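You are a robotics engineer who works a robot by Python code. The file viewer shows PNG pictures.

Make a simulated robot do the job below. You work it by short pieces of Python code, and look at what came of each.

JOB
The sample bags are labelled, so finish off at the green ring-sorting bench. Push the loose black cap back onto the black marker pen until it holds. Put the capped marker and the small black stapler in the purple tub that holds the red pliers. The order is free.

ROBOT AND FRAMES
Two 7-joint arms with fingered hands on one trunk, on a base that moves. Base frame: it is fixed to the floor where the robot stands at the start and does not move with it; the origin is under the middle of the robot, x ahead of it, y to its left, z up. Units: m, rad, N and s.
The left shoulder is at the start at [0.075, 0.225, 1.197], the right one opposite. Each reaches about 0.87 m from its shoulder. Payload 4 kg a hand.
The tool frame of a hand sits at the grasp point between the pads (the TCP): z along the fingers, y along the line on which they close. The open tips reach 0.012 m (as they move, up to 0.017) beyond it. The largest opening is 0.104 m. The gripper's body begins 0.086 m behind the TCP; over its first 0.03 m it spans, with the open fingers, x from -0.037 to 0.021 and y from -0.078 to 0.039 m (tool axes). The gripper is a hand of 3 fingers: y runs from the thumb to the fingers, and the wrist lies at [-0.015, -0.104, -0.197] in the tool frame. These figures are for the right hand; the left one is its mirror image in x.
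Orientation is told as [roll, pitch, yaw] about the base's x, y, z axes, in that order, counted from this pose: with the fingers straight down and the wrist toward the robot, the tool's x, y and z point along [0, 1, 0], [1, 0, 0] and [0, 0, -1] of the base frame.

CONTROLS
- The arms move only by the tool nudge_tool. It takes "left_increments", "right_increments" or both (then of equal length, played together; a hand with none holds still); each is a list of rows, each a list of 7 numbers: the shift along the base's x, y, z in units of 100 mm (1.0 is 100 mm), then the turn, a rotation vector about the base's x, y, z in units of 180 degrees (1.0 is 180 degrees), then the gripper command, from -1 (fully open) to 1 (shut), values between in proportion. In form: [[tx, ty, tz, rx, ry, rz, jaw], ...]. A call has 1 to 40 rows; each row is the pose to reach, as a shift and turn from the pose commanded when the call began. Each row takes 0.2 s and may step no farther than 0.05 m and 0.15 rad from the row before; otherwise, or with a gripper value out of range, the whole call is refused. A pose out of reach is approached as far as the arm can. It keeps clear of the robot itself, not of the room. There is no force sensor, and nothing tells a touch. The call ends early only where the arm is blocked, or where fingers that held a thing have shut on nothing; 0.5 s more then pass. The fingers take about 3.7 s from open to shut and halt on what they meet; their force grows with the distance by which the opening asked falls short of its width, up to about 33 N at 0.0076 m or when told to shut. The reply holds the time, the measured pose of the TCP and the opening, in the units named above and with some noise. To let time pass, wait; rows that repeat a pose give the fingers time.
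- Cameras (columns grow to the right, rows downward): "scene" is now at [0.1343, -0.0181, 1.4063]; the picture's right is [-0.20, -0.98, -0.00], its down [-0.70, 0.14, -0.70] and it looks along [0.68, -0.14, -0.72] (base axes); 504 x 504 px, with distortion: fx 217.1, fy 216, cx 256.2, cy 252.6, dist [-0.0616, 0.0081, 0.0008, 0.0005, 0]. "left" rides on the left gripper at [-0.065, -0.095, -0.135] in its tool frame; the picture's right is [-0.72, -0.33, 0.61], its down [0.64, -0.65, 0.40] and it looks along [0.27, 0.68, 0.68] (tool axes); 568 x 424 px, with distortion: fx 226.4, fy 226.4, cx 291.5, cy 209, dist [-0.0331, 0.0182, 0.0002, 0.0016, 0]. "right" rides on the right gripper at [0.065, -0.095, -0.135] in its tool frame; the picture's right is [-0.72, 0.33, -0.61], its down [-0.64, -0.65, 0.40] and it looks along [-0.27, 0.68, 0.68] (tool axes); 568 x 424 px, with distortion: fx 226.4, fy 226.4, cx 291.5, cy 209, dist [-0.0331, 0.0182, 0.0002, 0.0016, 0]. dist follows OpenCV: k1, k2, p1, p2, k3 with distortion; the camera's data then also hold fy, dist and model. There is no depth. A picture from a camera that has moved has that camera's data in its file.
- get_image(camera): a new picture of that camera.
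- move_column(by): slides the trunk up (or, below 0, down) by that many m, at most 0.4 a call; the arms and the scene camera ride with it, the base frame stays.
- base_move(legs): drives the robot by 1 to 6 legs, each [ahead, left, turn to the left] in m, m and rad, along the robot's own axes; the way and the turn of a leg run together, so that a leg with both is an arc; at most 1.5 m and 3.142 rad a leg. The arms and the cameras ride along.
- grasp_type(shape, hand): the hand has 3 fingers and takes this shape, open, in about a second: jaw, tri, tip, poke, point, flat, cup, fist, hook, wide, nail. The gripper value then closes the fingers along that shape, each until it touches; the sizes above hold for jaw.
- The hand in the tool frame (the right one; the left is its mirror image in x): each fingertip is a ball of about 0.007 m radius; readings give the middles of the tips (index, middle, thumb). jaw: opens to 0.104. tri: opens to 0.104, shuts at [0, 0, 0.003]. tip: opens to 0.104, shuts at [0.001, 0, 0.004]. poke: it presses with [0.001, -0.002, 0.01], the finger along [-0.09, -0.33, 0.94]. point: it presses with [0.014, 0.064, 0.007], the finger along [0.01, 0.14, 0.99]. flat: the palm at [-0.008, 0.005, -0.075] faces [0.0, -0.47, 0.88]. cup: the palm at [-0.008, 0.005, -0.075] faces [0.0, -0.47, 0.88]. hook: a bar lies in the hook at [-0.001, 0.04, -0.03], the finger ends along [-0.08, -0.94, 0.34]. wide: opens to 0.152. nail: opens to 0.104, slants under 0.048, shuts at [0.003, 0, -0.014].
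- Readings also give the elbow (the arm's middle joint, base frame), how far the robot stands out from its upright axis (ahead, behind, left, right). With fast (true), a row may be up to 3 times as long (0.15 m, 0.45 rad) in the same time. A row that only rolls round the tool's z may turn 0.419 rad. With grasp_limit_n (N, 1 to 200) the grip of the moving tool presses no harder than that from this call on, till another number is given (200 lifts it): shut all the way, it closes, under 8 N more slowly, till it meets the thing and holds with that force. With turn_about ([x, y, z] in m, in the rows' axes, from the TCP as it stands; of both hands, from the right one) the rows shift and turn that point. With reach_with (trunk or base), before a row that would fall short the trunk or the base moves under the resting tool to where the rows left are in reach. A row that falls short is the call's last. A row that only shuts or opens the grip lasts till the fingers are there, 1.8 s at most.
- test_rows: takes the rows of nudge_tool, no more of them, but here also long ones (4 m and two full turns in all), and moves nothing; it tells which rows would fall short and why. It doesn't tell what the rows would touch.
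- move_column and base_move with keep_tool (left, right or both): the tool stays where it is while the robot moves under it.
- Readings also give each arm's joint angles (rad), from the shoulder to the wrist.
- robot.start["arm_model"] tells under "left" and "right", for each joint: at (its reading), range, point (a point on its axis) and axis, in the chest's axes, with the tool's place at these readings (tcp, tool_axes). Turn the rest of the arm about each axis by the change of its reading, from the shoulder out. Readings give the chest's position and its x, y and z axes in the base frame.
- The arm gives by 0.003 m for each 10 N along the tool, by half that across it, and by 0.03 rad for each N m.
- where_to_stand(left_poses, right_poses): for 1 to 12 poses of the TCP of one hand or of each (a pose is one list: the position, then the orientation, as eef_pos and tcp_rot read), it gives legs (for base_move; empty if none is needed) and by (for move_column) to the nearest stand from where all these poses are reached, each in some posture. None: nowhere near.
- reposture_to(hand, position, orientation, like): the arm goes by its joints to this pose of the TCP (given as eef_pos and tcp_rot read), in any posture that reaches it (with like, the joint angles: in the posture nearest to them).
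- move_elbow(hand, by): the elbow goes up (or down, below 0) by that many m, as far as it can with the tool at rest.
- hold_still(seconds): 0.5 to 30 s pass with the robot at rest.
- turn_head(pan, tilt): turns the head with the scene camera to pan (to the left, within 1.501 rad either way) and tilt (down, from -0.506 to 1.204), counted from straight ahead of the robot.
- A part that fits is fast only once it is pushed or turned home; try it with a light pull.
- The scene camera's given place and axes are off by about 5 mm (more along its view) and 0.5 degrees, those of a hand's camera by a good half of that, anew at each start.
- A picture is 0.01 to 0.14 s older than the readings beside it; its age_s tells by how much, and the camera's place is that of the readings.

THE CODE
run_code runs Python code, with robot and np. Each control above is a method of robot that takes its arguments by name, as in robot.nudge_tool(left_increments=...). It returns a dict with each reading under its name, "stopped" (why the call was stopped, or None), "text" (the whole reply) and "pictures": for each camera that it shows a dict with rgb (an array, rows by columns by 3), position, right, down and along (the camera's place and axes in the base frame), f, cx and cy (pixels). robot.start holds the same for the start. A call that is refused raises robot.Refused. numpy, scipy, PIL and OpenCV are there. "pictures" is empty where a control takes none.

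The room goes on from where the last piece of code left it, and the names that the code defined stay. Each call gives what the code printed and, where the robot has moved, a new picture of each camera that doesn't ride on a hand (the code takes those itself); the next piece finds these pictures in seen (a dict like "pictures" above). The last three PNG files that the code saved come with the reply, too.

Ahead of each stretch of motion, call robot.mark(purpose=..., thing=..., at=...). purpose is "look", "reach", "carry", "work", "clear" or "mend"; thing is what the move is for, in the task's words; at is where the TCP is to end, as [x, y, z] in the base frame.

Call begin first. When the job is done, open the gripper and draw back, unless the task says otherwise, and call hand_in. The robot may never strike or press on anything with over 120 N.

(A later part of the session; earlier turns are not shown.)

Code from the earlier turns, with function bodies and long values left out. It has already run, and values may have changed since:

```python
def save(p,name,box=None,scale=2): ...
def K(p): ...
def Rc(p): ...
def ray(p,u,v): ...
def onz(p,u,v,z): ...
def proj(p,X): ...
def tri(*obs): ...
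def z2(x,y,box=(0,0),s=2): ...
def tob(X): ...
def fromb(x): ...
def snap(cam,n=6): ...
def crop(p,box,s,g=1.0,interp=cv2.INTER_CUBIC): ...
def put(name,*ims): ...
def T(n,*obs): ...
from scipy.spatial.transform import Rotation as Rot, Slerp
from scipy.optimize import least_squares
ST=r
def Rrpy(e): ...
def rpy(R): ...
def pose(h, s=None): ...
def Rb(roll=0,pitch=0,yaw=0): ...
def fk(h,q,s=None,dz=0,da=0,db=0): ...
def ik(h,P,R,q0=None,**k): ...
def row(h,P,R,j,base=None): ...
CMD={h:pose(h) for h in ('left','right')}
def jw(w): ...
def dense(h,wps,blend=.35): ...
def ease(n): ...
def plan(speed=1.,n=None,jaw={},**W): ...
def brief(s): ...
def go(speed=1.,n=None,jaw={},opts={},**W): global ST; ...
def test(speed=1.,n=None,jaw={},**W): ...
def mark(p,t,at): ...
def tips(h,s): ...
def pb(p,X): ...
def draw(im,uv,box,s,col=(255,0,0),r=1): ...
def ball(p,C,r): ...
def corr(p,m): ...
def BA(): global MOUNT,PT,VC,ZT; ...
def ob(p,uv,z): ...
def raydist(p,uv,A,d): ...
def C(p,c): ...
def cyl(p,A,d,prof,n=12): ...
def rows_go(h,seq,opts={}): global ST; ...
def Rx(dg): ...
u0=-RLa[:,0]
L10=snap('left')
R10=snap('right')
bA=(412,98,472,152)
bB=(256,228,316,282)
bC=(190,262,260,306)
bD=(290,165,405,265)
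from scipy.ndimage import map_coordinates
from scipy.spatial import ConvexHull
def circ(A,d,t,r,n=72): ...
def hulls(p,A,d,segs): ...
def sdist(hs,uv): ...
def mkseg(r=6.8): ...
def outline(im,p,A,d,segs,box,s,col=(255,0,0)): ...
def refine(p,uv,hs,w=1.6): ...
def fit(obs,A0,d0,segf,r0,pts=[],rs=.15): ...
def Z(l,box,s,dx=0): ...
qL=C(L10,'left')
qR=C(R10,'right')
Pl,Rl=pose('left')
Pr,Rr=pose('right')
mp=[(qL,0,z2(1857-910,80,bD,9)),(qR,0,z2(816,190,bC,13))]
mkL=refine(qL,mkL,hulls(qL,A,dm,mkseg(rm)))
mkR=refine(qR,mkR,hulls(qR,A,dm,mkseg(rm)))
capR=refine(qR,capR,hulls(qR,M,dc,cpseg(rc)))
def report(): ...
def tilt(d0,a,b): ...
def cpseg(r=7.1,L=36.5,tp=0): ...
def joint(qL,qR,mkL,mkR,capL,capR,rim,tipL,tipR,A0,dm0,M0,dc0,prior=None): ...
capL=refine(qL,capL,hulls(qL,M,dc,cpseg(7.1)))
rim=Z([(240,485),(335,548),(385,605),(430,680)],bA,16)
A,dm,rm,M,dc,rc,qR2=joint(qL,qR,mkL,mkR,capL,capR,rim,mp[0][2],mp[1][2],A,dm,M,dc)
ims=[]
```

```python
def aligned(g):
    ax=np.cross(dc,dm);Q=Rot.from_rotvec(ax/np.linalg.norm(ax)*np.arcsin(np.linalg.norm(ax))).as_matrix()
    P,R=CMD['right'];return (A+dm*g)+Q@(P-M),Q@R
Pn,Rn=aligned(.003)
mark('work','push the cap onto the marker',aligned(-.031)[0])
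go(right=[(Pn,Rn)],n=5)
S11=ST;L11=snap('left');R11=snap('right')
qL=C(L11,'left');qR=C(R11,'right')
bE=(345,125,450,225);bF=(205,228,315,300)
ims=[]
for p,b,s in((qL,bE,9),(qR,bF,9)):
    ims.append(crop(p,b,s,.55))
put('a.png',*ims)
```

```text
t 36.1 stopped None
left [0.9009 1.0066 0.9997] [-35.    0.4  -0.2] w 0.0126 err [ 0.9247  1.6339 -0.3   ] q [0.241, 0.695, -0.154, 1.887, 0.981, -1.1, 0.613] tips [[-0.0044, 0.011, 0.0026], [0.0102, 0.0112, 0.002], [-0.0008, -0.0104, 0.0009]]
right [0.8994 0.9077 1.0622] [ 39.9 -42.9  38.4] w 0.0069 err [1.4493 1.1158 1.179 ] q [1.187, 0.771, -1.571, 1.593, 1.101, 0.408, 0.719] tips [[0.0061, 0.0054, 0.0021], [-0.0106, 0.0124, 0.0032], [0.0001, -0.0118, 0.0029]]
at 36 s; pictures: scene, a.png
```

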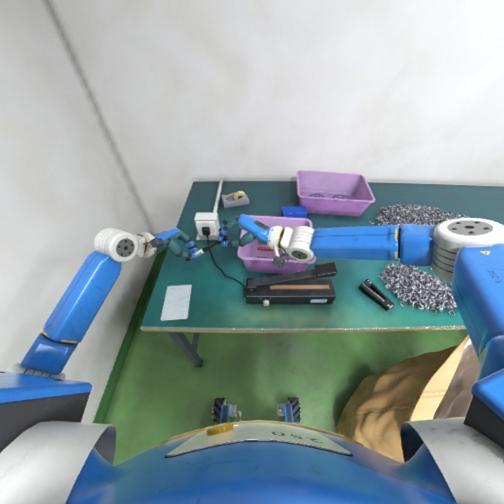

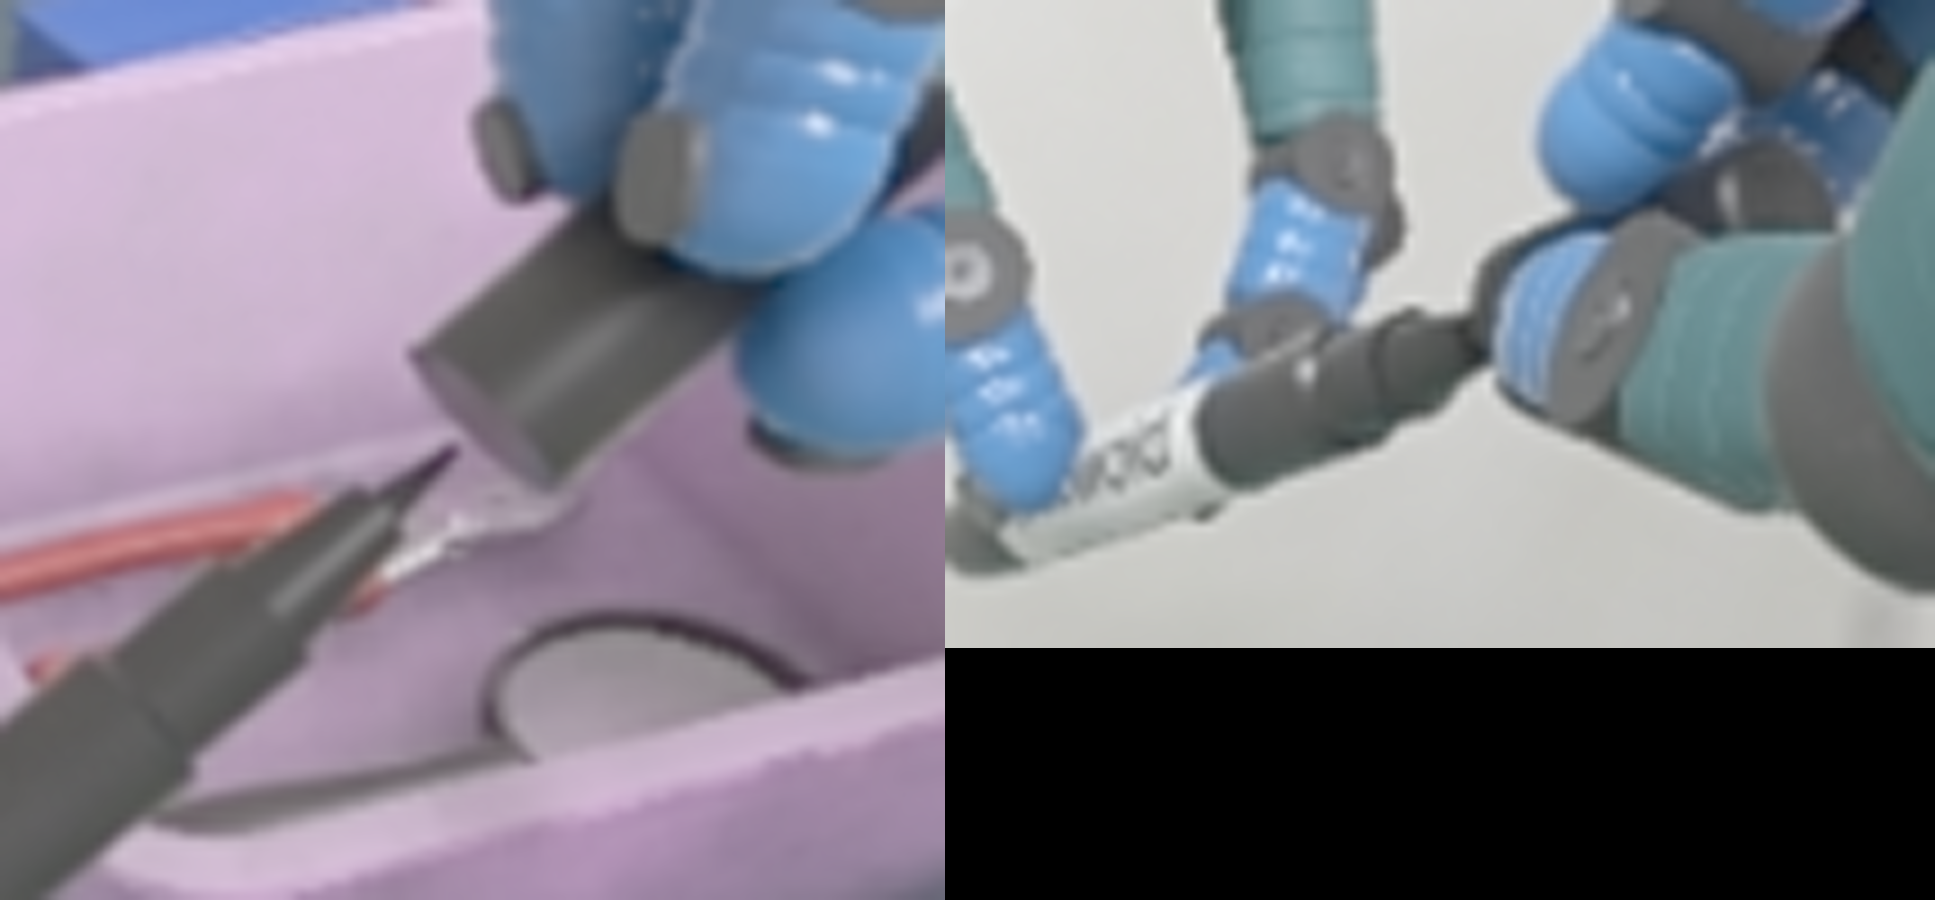

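```python
Pl,Rl=pose('left');Pr,Rr=pose('right')
M1=A+dm*.003
capL1=Z([(540,238),(500,275),(450,320),(410,357),(445,425),(500,470),(545,490),(600,447),(650,403),(700,360)],bE,9)
mkR1=Z([(950,562),(985,577),(1020,570),(1270,484),(1320,462),(1370,443),(1420,412),(1460,375),(1410,310),(1450,318),(1250,360),(1150,405),(1110,425)],bF,9,945)
capL1=refine(qL,capL1,hulls(qL,M1,dm,cpseg(*rc)));mkR1=refine(qR,mkR1,hulls(qR,A,dm,mkseg(rm)),1.2)
capR1=refine(qR,capR[2:],hulls(qR,M1,dm,cpseg(*rc)));mkL1=refine(qL,mkL,hulls(qL,A,dm,mkseg(rm)))
print(np.abs(capR1-capR[2:]).max(),np.abs(mkL1-mkL).max())
old=(A,dm,M,dc)
A,dm,rm,M,dc,rc,qR2=joint(qL,qR,mkL1,mkR1,capL1,capR1,Z([(470,382),(520,428)],bE,9),z2(457,446,bE,9),None,A,dm,M1,dm,prior=.7)
report()
ims=[]
for p,b,s in((qL,bE,9),(qR2,bF,9)):
    im=crop(p,b,s,.55);outline(im,p,A,dm,mkseg(rm),b,s);outline(im,p,M,dc,cpseg(*rc),b,s,(255,255,0));ims.append(im)
put('a.png',*ims)
```

```text
0.4534925785073938 0.5519260527965457
rms 0.28902273813436635 sd [0.6535 0.6863 0.6963 0.1864 0.1635 0.0547 0.6848 0.7099 0.6874 0.3953
 0.5126 0.0867 0.4478 0.1685] cam [ 1.0207 -1.9296 -1.1911  0.0316 -0.1412  0.056 ]
nib [0.9037 0.9274 1.0474] [ 0.0311 -0.8345  0.5501] 6.555537296526388 in tool [-0.0922  0.0028  0.0063] [-0.9991  0.0306  0.0279]
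mouth [0.9041 0.9259 1.0491] [ 0.0471 -0.8362  0.5463] (np.float64(7.2174828217312115), np.float64(35.17024590109442), np.float64(0.08934953020891222)) in tool [-0.004   0.0021  0.0225] [-0.0574  0.0187 -0.9982]
gap 0.002172464459478824 lateral [0.3302 0.3197 0.4664] angle 0.9500389333774925
at 36 s; pictures: a.png
```

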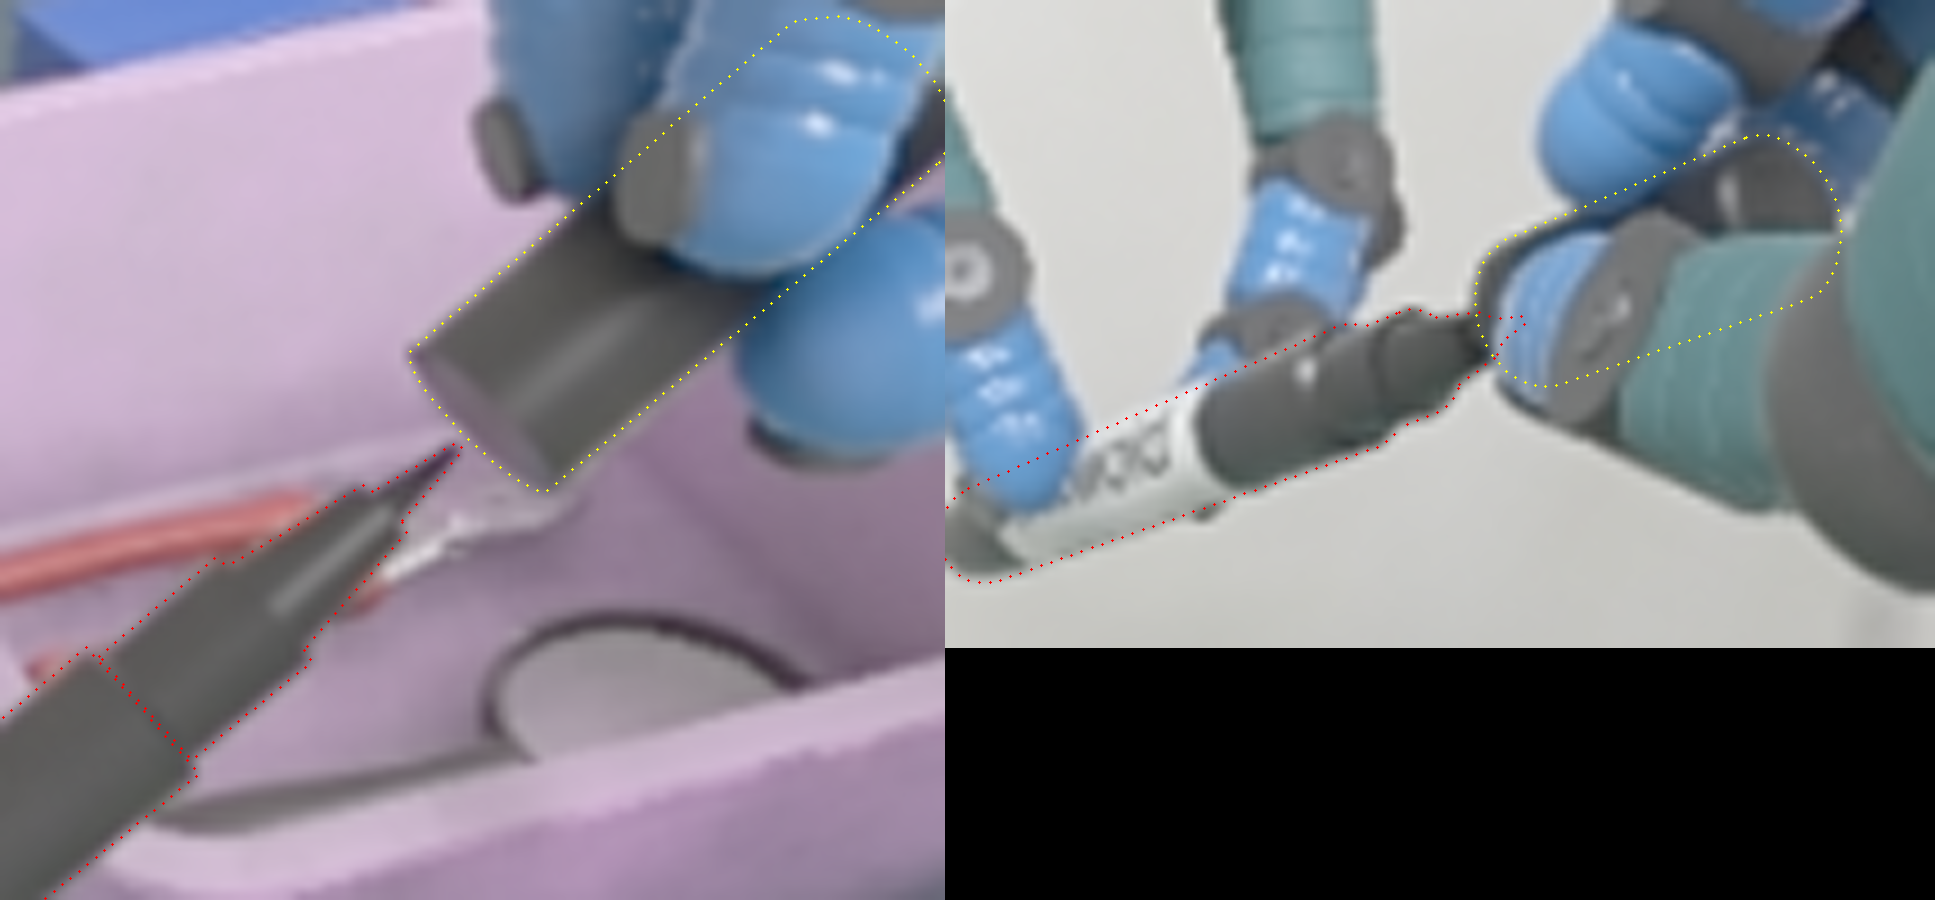

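```python
dm=(dm+old[1]);dm/=np.linalg.norm(dm)
Pz,Rz=aligned(0.)
def push(gs,opts={}): rows_go('right',[(Pz+dm*g/1000,Rz,1) for g in gs],opts)
def view(g,name='a.png'):
    global Lx,Rx_
    Lx=snap('left');Rx_=snap('right');ims=[]
    ql=dict(qL);ql['rgb']=Lx['rgb'];qr=corr(C(Rx_,'right'),np.r_[np.array([1.02,-2.1,-1.1])/1000,np.array([.035,-.16,.05])/57.3])
    for p,b,s in((ql,(280,140,430,275),7),(qr,(205,215,320,300),8)):
        im=crop(p,b,s,.55);outline(im,p,A,dm,mkseg(rm)[:1],b,s);outline(im,p,A+dm*g/1000,dm,cpseg(*rc),b,s,(255,255,0));ims.append(im)
    put(name,*ims)
push([0,-4,-8,-12,-15,-18,-21,-23]);view(-23)
```

```text
t 38.2 stopped None
left [0.9003 1.0093 0.9991] [-34.8   0.6   0. ] w 0.0123 err [ 0.2879  4.3254 -0.9   ] q [0.239, 0.696, -0.154, 1.883, 0.979, -1.1, 0.611] tips [[-0.0064, 0.0111, 0.0034], [0.0104, 0.012, 0.0022], [-0.0008, -0.0104, 0.0009]]
right [0.8985 0.9274 1.0495] [ 39.5 -43.4  38.2] w 0.0067 err [2.0593 0.0182 2.748 ] q [1.141, 0.709, -1.529, 1.56, 1.117, 0.377, 0.649] tips [[0.006, 0.005, 0.0029], [-0.0113, 0.0112, 0.0039], [0.0013, -0.0101, 0.0021]]
at 38 s; pictures: scene, a.png
```

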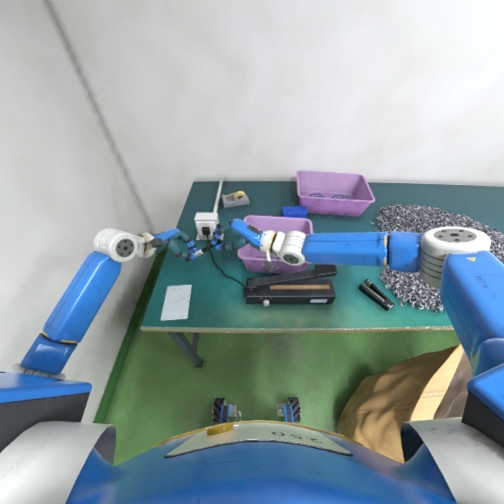

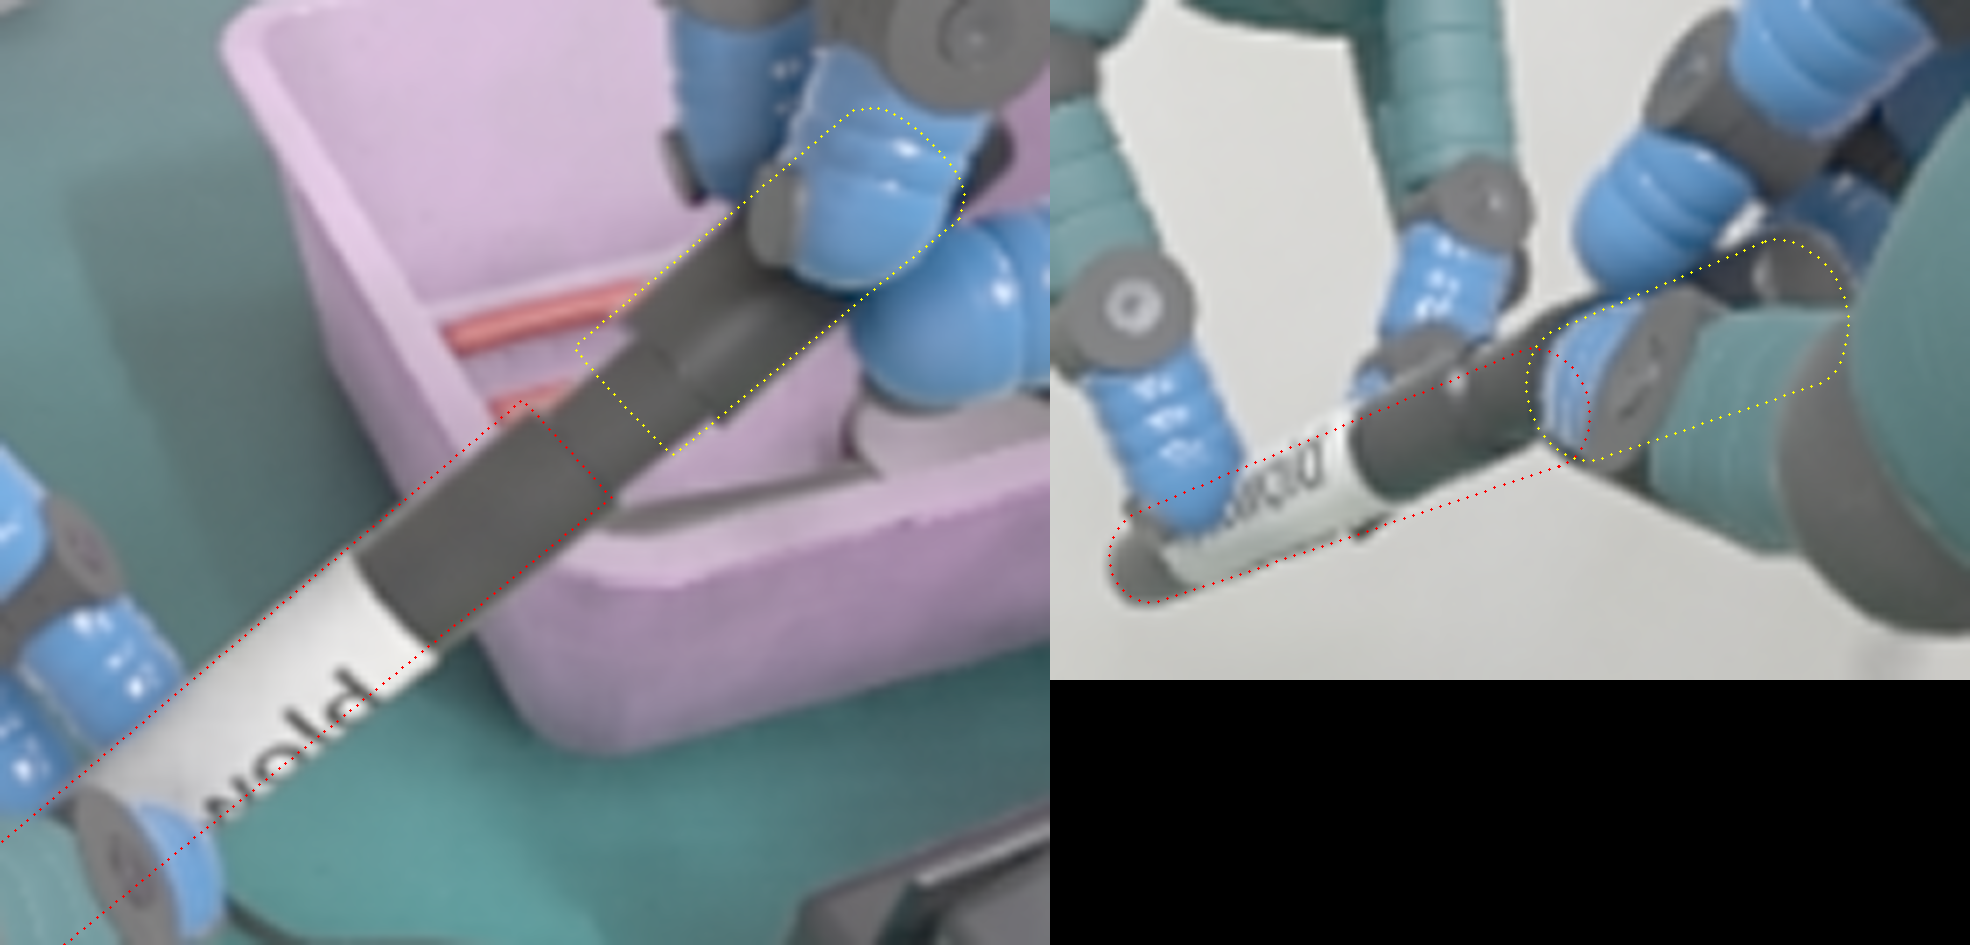

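```python
S12=ST;L12=Lx;R12=Rx_
bG=(345,150,430,225);bH=(208,232,312,296)
put('a.png',crop(L12,bG,14,.5));put('b.png',crop(R12,bH,14,.5))
```

```text
at 38 s; pictures: a.png, b.png
```

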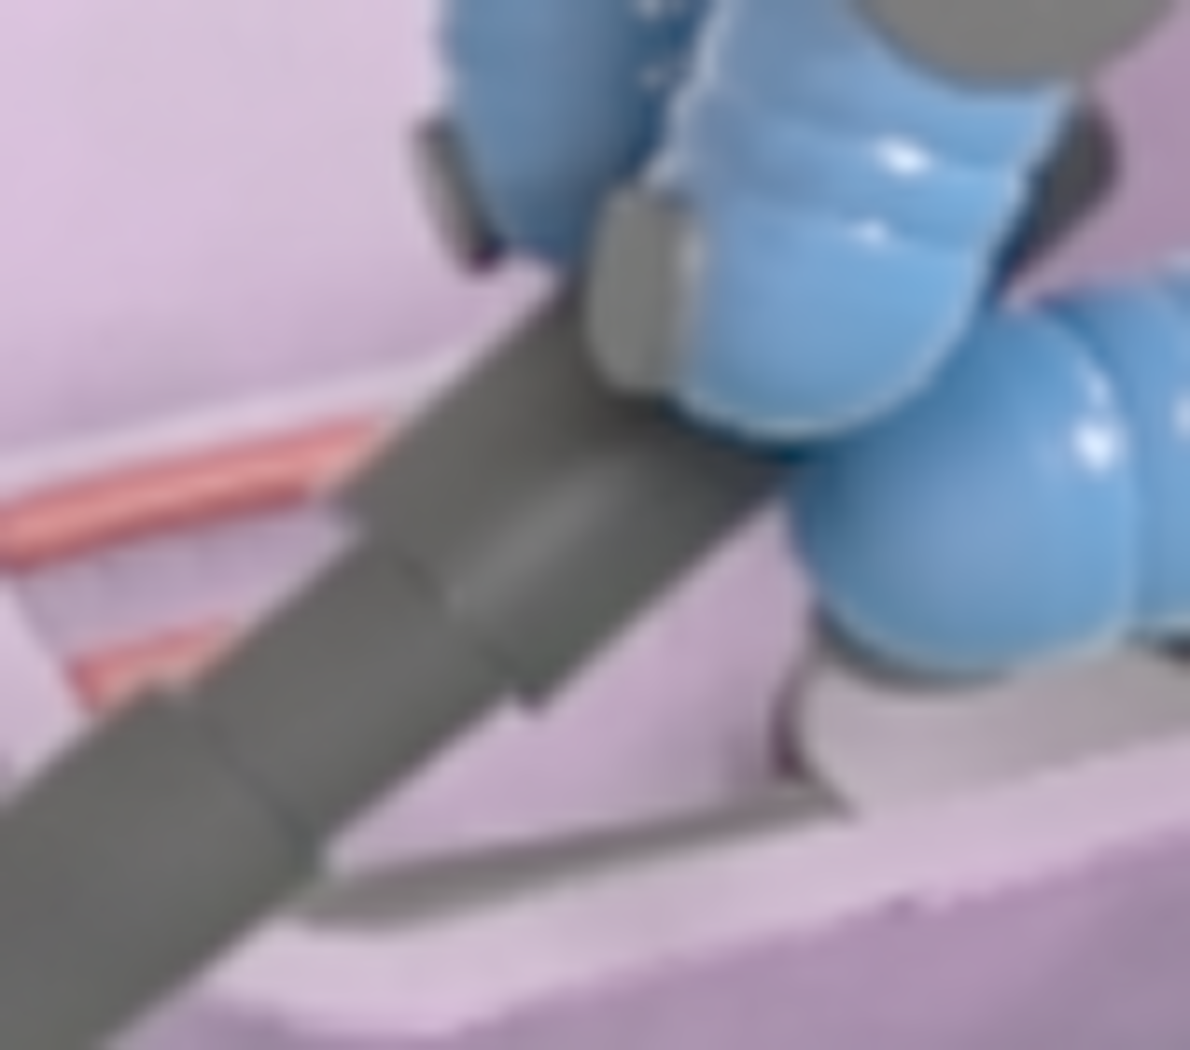

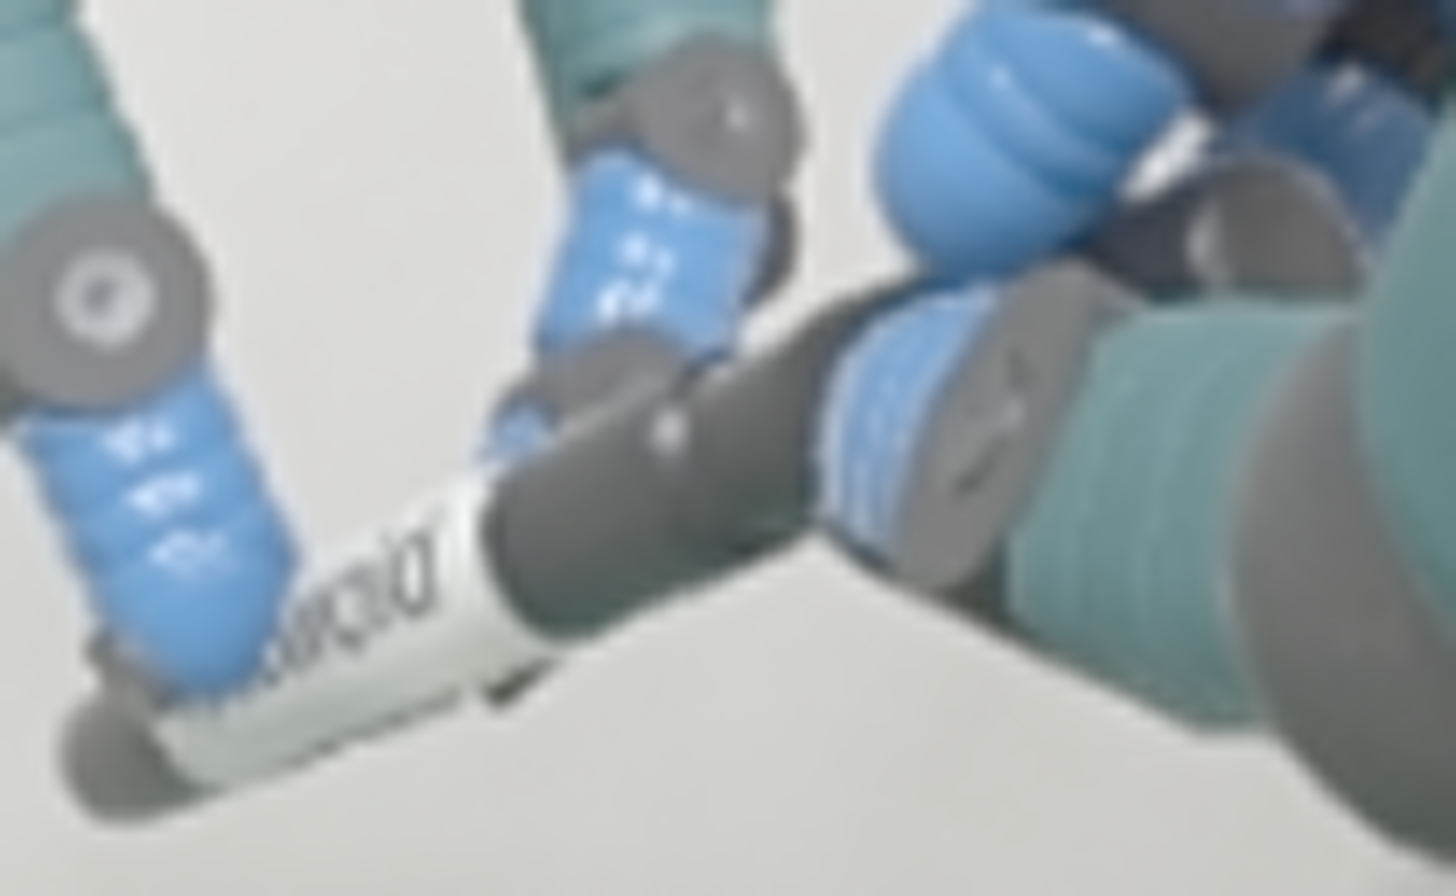

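```python
Pl,Rl=pose('left');Pr,Rr=pose('right');qL=C(L12,'left');qR=C(R12,'right')
FREE=(A.copy(),dm.copy())
A0=A-dm*.003;M1=A0-dm*.018
capL2=Z([(530,305),(480,355),(420,412),(360,470),(580,668),(650,606),(720,545),(1060,240),(1095,205),(1117,150)],bG,14)
mkL2=np.vstack([Z([(330,562),(270,615),(210,668),(110,715),(40,778),(480,725),(420,777),(360,828),(240,948),(160,1012),(160,685),(325,865)],bG,14),Z([(330,572),(260,632),(190,692),(410,683),(340,737),(260,800)],(280,140),7)])
mkR2=Z([(60,760),(75,805),(125,826),(180,808),(620,620),(680,592),(740,565),(790,543),(560,428),(620,392),(440,483),(370,522),(760,352)],bH,14)
capR2=Z([(815,320),(850,298),(890,281),(1145,196),(1175,183),(1290,165),(1335,200),(1362,250)],bH,14)
hm=hulls(qL,A0,dm,mkseg(rm))
capL2=refine(qL,capL2,hulls(qL,M1,dm,cpseg(*rc)),1.2);mkL2=refine(qL,mkL2,hm,1.2)
mkR2=refine(qR,mkR2,hulls(qR,A0,dm,mkseg(rm)),1.0);capR2=refine(qR,capR2,hulls(qR,M1,dm,cpseg(*rc)),1.)
A,dm,rm,M,dc,rc,qR2=joint(qL,qR,mkL2,mkR2,np.vstack([capL2,Z([(345,515),(522,708)],bG,14)]),capR2,None,None,None,A0,dm,M1,dm)
report()
for p,b,nm in((qL,bG,'a.png'),(qR2,bH,'b.png')):
    im=crop(p,b,14,.55);outline(im,p,A,dm,mkseg(rm),b,14);outline(im,p,M,dc,cpseg(*rc),b,14,(255,255,0));put(nm,im)
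```

```text
rms 0.2607526864285368 sd [0.6072 0.4853 0.757  0.2071 0.1777 0.0532 0.6472 0.5705 0.7488 0.4407
 0.502  0.0883 0.2913 0.165 ] cam [ 1.6697 -1.6962 -1.0923 -0.0124 -0.1003 -0.0124]
nib [0.9005 0.9311 1.0479] [-0.0018 -0.8199  0.5725] 6.69513640339367 in tool [-0.0921 -0.0003  0.0046] [-1.     -0.0075 -0.0016]
mouth [0.902  0.9455 1.037 ] [ 0.0869 -0.8434  0.5302] (np.float64(7.269600836482983), np.float64(35.40935400013624), np.float64(0.27646939332416737)) in tool [-0.0025  0.0015  0.0221] [-0.1107  0.0357 -0.9932]
gap -0.01803580783374188 lateral [ 1.4267 -0.4216 -0.5993] angle 5.794024954279492
at 38 s; pictures: a.png, b.png
```

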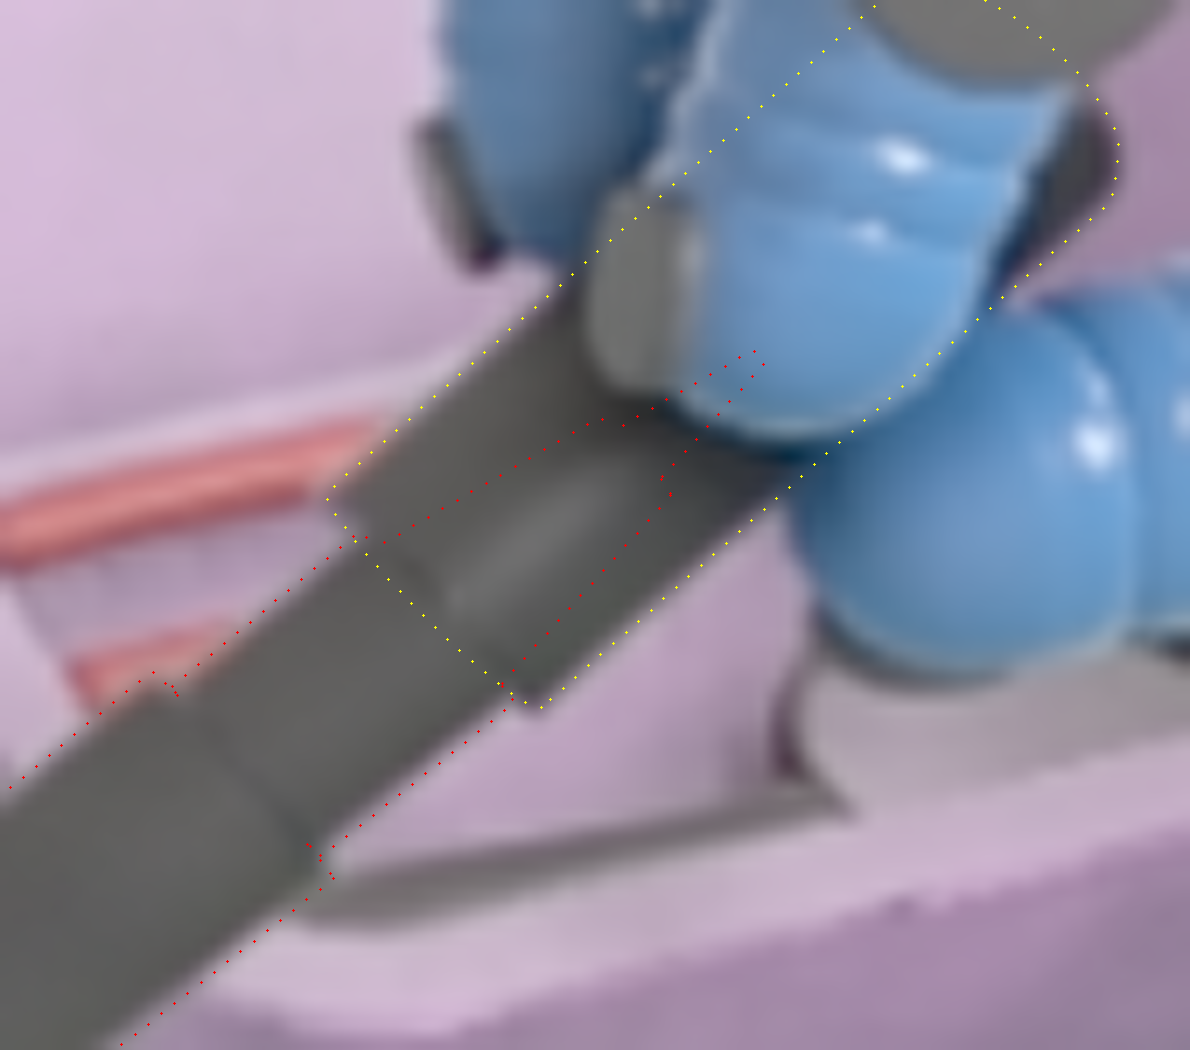

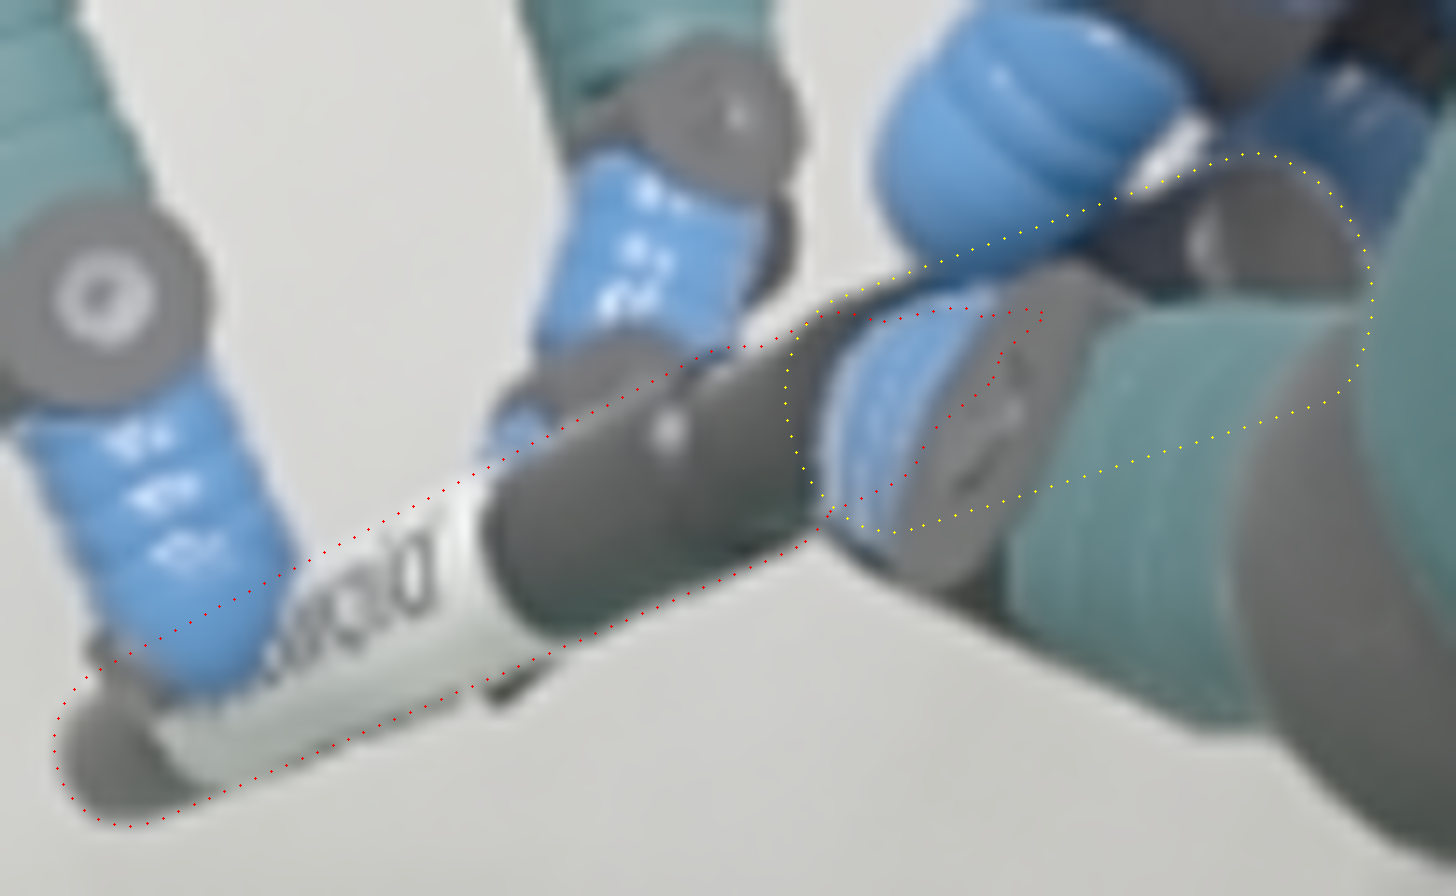

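```python
A,dm=FREE
mark('mend','recentre the cap on the marker',Pz+dm*-.0165)
push([-20,-17.5,-16.5])
S13=ST;L13=snap('left',10);R13=snap('right',10)
put('a.png',crop(L13,bG,14,.5));put('b.png',crop(R13,bH,14,.5))
```

```text
t 39.3 stopped None
left [0.9004 1.0061 1.0009] [-35.1   0.    0. ] w 0.0123 err [0.4255 1.0587 0.9   ] q [0.239, 0.693, -0.154, 1.888, 0.976, -1.094, 0.613] tips [[-0.0064, 0.0111, 0.0034], [0.01, 0.0112, 0.0022], [-0.0008, -0.0104, 0.0009]]
right [0.8991 0.924  1.0512] [ 39.7 -43.3  38.3] w 0.0075 err [2.3593 2.0383 0.877 ] q [1.145, 0.721, -1.531, 1.567, 1.114, 0.379, 0.661] tips [[0.0061, 0.0074, 0.0038], [-0.012, 0.0107, 0.0035], [0.0013, -0.0101, 0.0021]]
at 39 s; pictures: scene, a.png, b.png
```

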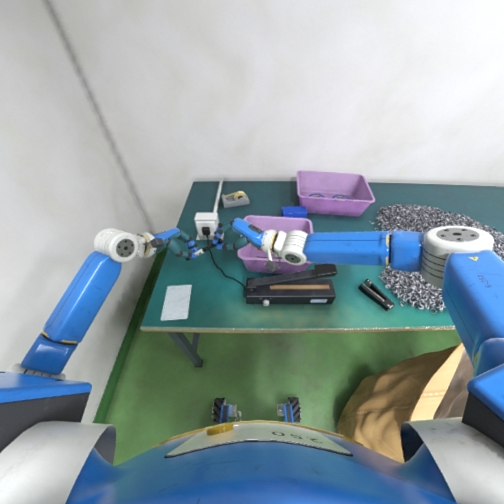

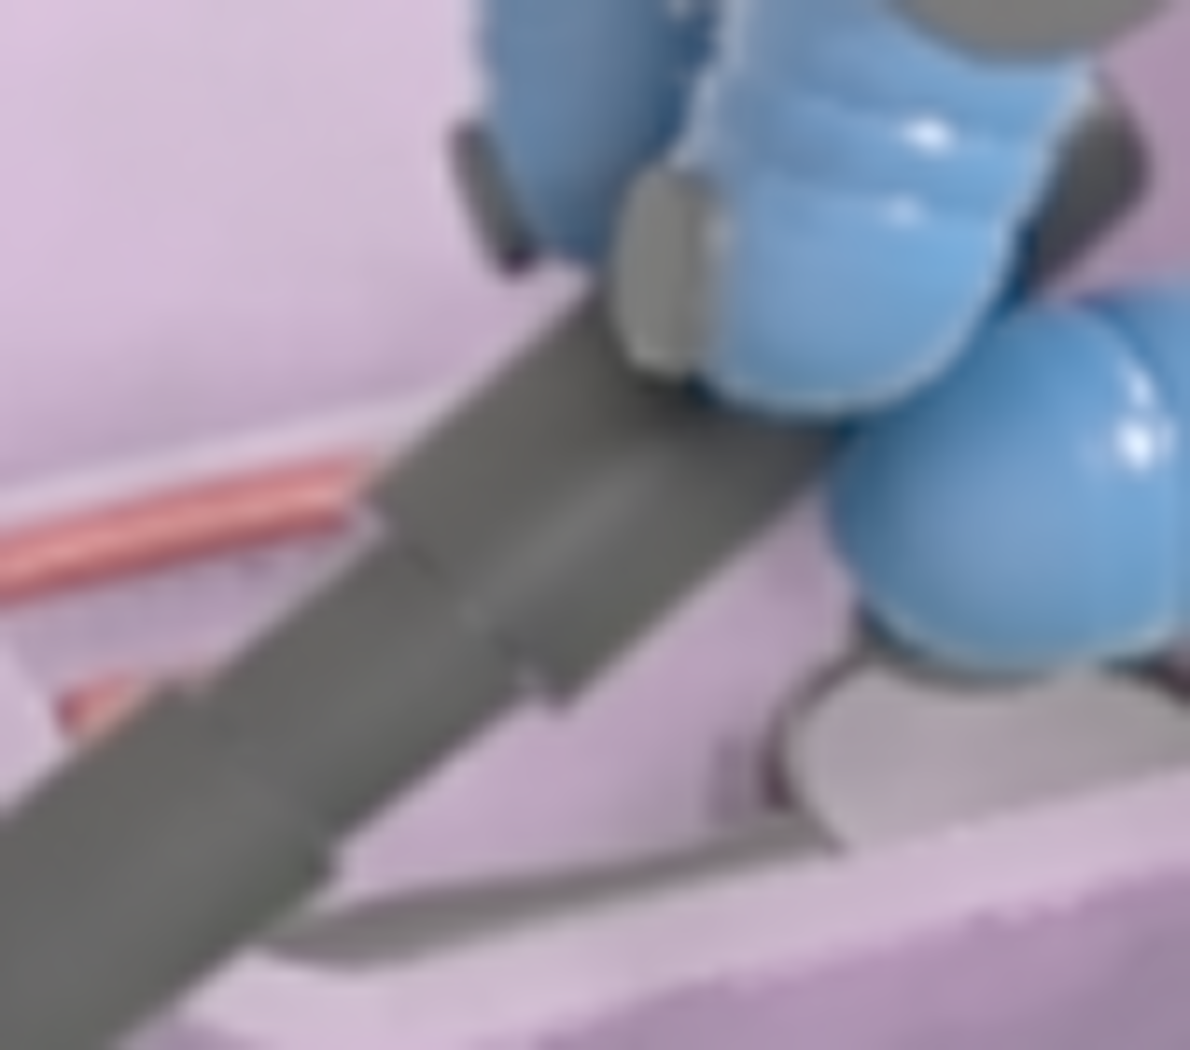

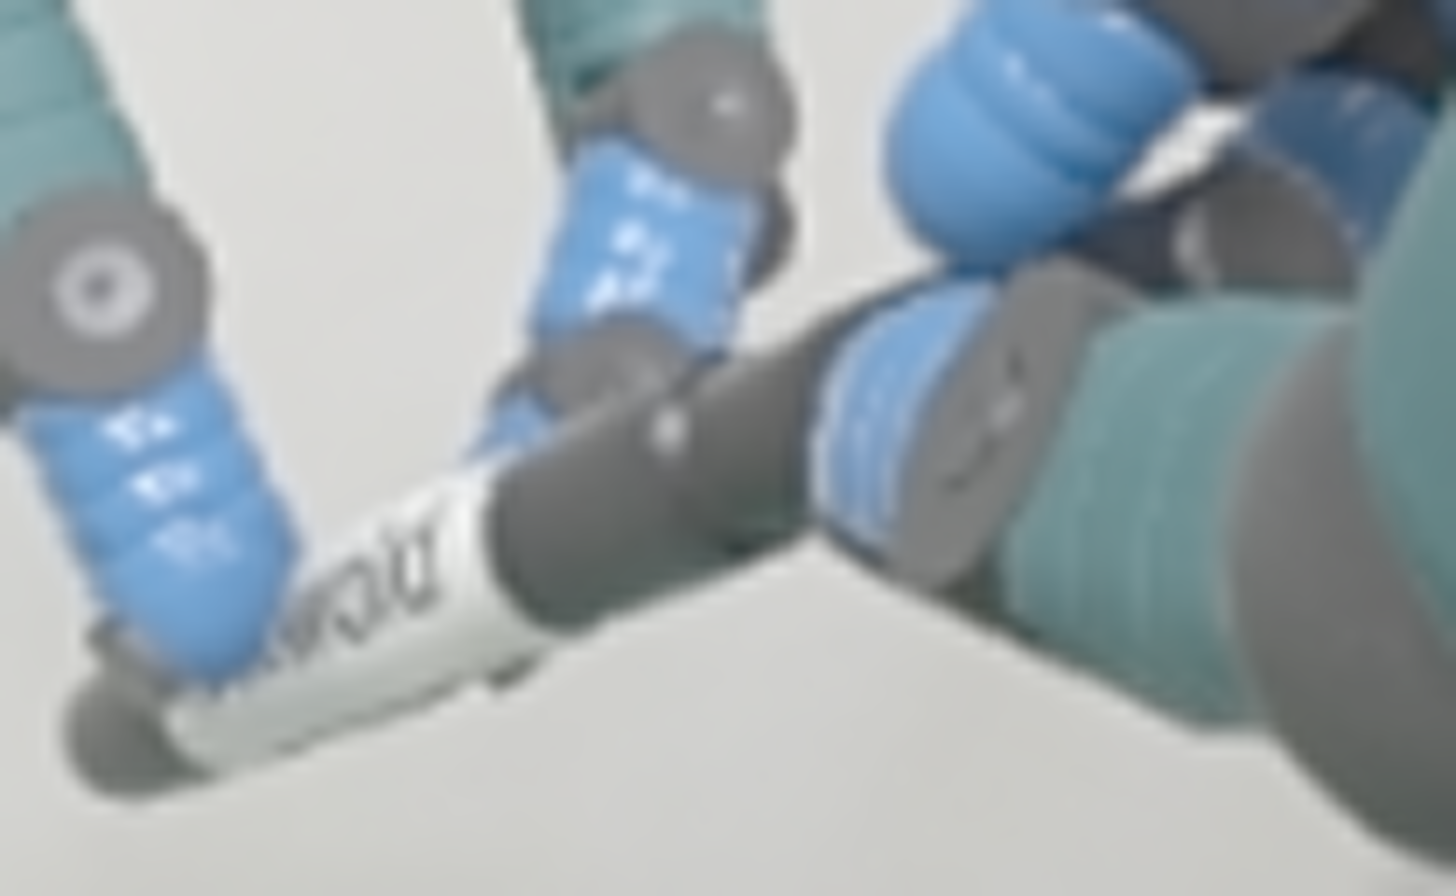

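```python
def joint(qL,qR,mkL,mkR,capL,capR,rim,tipL,tipR,A0,dm0,M0,dc0):
    def un(x): return A0+x[:3]/1000,tilt(dm0,*x[3:5]),6.65+x[5],M0+x[6:9]/1000,tilt(dc0,*x[9:11]),(7.22+x[11],35.5+x[12],x[13]),corr(qR,np.r_[x[14:17]/1000,x[17:20]/57.3])
    def f(x):
        A,dm,rm,M,dc,cp,q=un(x);r=[]
        for p,uv,b in((qL,mkL,0),(q,mkR,x[20])): r+=list(sdist(hulls(p,A,dm,mkseg(rm)),uv)-b)
        for p,uv,b in((qL,capL,0),(q,capR,x[20])): r+=list(sdist(hulls(p,M,dc,cpseg(*cp)),uv)-b)
        if rim is not None: r+=list(sdist(hulls(qL,M,dc,[[(0,cp[0])]]),rim))
        if tipL is not None: r+=list((pb(qL,A)[0]-tipL)*.6)
        return np.r_[np.array(r)/.25,x[5]/.2,x[11]/.2,x[12]/.5,x[13]/.2,x[14:17]/1.2,x[17:20]/.2,x[:5]/30,x[6:11]/30,x[20]/.5]
    def J(x):
        f0=f(x);return np.array([(f(x+.02*e)-f0)/.02 for e in np.eye(21)]).T
    s=least_squares(f,np.zeros(21),jac=J,max_nfev=15);print('rms',np.sqrt(np.mean(s.fun**2))*.25,'cam',s.x[14:]);return un(s.x)
UP=np.array([0,.55,.835])
def report():
    g=(M-A)@dm;l=(M-A-g*dm)*1000;print('marker in tool',Rl.T@(A-Pl),Rl.T@dm,rm,'cap in tool',Rr.T@(M-Pr),Rr.T@dc,np.array(rc));print('gap %.1f lateral a %.2f up %.2f  tilt a %.1f up %.1f'%(g*1000,l[0],l@UP,57.3*(dc-dm)[0],57.3*(dc-dm)@UP))
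Pl,Rl=pose('left',S11);Pr,Rr=pose('right',S11)
A,dm,rm,M,dc,rc,_=joint(C(L11,'left'),C(R11,'right'),mkL1,mkR1,capL1,capR1,None,z2(457,446,bE,9),None,*FREE,FREE[0]+FREE[1]*.002,FREE[1]);report()
Pl,Rl=pose('left',S12);Pr,Rr=pose('right',S12)
A,dm,rm,M,dc,rc,_=joint(C(L12,'left'),C(R12,'right'),mkL2,mkR2,np.vstack([capL2,Z([(345,515),(522,708)],bG,14)]),capR2,None,None,None,A0,FREE[1],A0-.018*FREE[1],FREE[1]);report()
Pl,Rl=pose('left');Pr,Rr=pose('right');qL=C(L13,'left');qR=C(R13,'right');A,dm=FREE;M1=A-dm*.017
capL3=refine(qL,Z([(565,305),(510,355),(450,412),(395,466),(610,668),(680,606),(750,545),(800,500),(1080,250),(1120,210),(1148,160),(1130,110)],bG,14),hulls(qL,M1,dm,cpseg(*rc)),1.2)
mkL3=refine(qL,np.vstack([Z([(345,570),(285,620),(225,672),(130,712),(50,778),(490,725),(430,777),(370,828),(300,905),(220,972),(160,1022),(175,682),(337,865)],bG,14),mkL2[-6:]+[.4,.3]]),hulls(qL,A,dm,mkseg(rm)),1.2)
mkR3=refine(qR,Z([(63,735),(80,780),(130,802),(185,787),(620,612),(680,586),(740,562),(790,542),(560,428),(620,396),(440,478),(370,513),(760,352)],bH,14),hulls(qR,A,dm,mkseg(rm)),1.)
capR3=refine(qR,Z([(820,320),(860,298),(900,281),(1145,200),(1180,185),(1210,170),(1280,165),(1320,198),(1350,250)],bH,14),hulls(qR,M1,dm,cpseg(*rc)),1.)
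A,dm,rm,M,dc,rc,qR2=joint(qL,qR,mkL3,mkR3,np.vstack([capL3,Z([(375,512),(548,706)],bG,14)]),capR3,None,None,None,A,dm,M1,dm);report()
for p,b,nm in((qL,bG,'a.png'),(qR2,bH,'b.png')):
    im=crop(p,b,14,.55);outline(im,p,A,dm,mkseg(rm),b,14);outline(im,p,M,dc,cpseg(*rc),b,14,(255,255,0));put(nm,im)
```

```text
rms 0.2880213273540362 cam [ 1.1829 -1.3715 -0.6721 -0.013  -0.096  -0.0266 -0.137 ]
marker in tool [-0.0924  0.0032  0.007 ] [-0.9992  0.0295  0.0264] 6.605855999015204 cap in tool [-0.0047  0.0018  0.0225] [-0.0519  0.0171 -0.9985] [ 7.2328 35.2586  0.1082]
gap 2.0 lateral a 0.32 up 0.63  tilt a 0.7 up -0.2
rms 0.25669560296265453 cam [ 1.5119 -1.8321 -1.0927  0.017  -0.1119 -0.004   0.033 ]
marker in tool [-0.0921 -0.0004  0.0044] [-1.     -0.0072 -0.0011] 6.673905609088236 cap in tool [-0.0022  0.0016  0.0221] [-0.1112  0.0355 -0.9932] [ 7.2562 35.3337  0.2722]
gap -18.1 lateral a 1.43 up -0.74  tilt a 5.1 up -2.8
rms 0.2784957985181283 cam [ 1.3634 -1.358  -1.1566 -0.0022 -0.1191  0.0185 -0.036 ]
marker in tool [-0.0943  0.0007  0.0064] [-0.9997  0.      0.023 ] 6.602305080480765 cap in tool [-0.003   0.0008  0.021 ] [-0.0873  0.0291 -0.9958] [ 7.2306 35.3644  0.2285]
gap -19.2 lateral a 1.26 up -0.82  tilt a 4.0 up -1.2
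at 39 s; pictures: a.png, b.png
```

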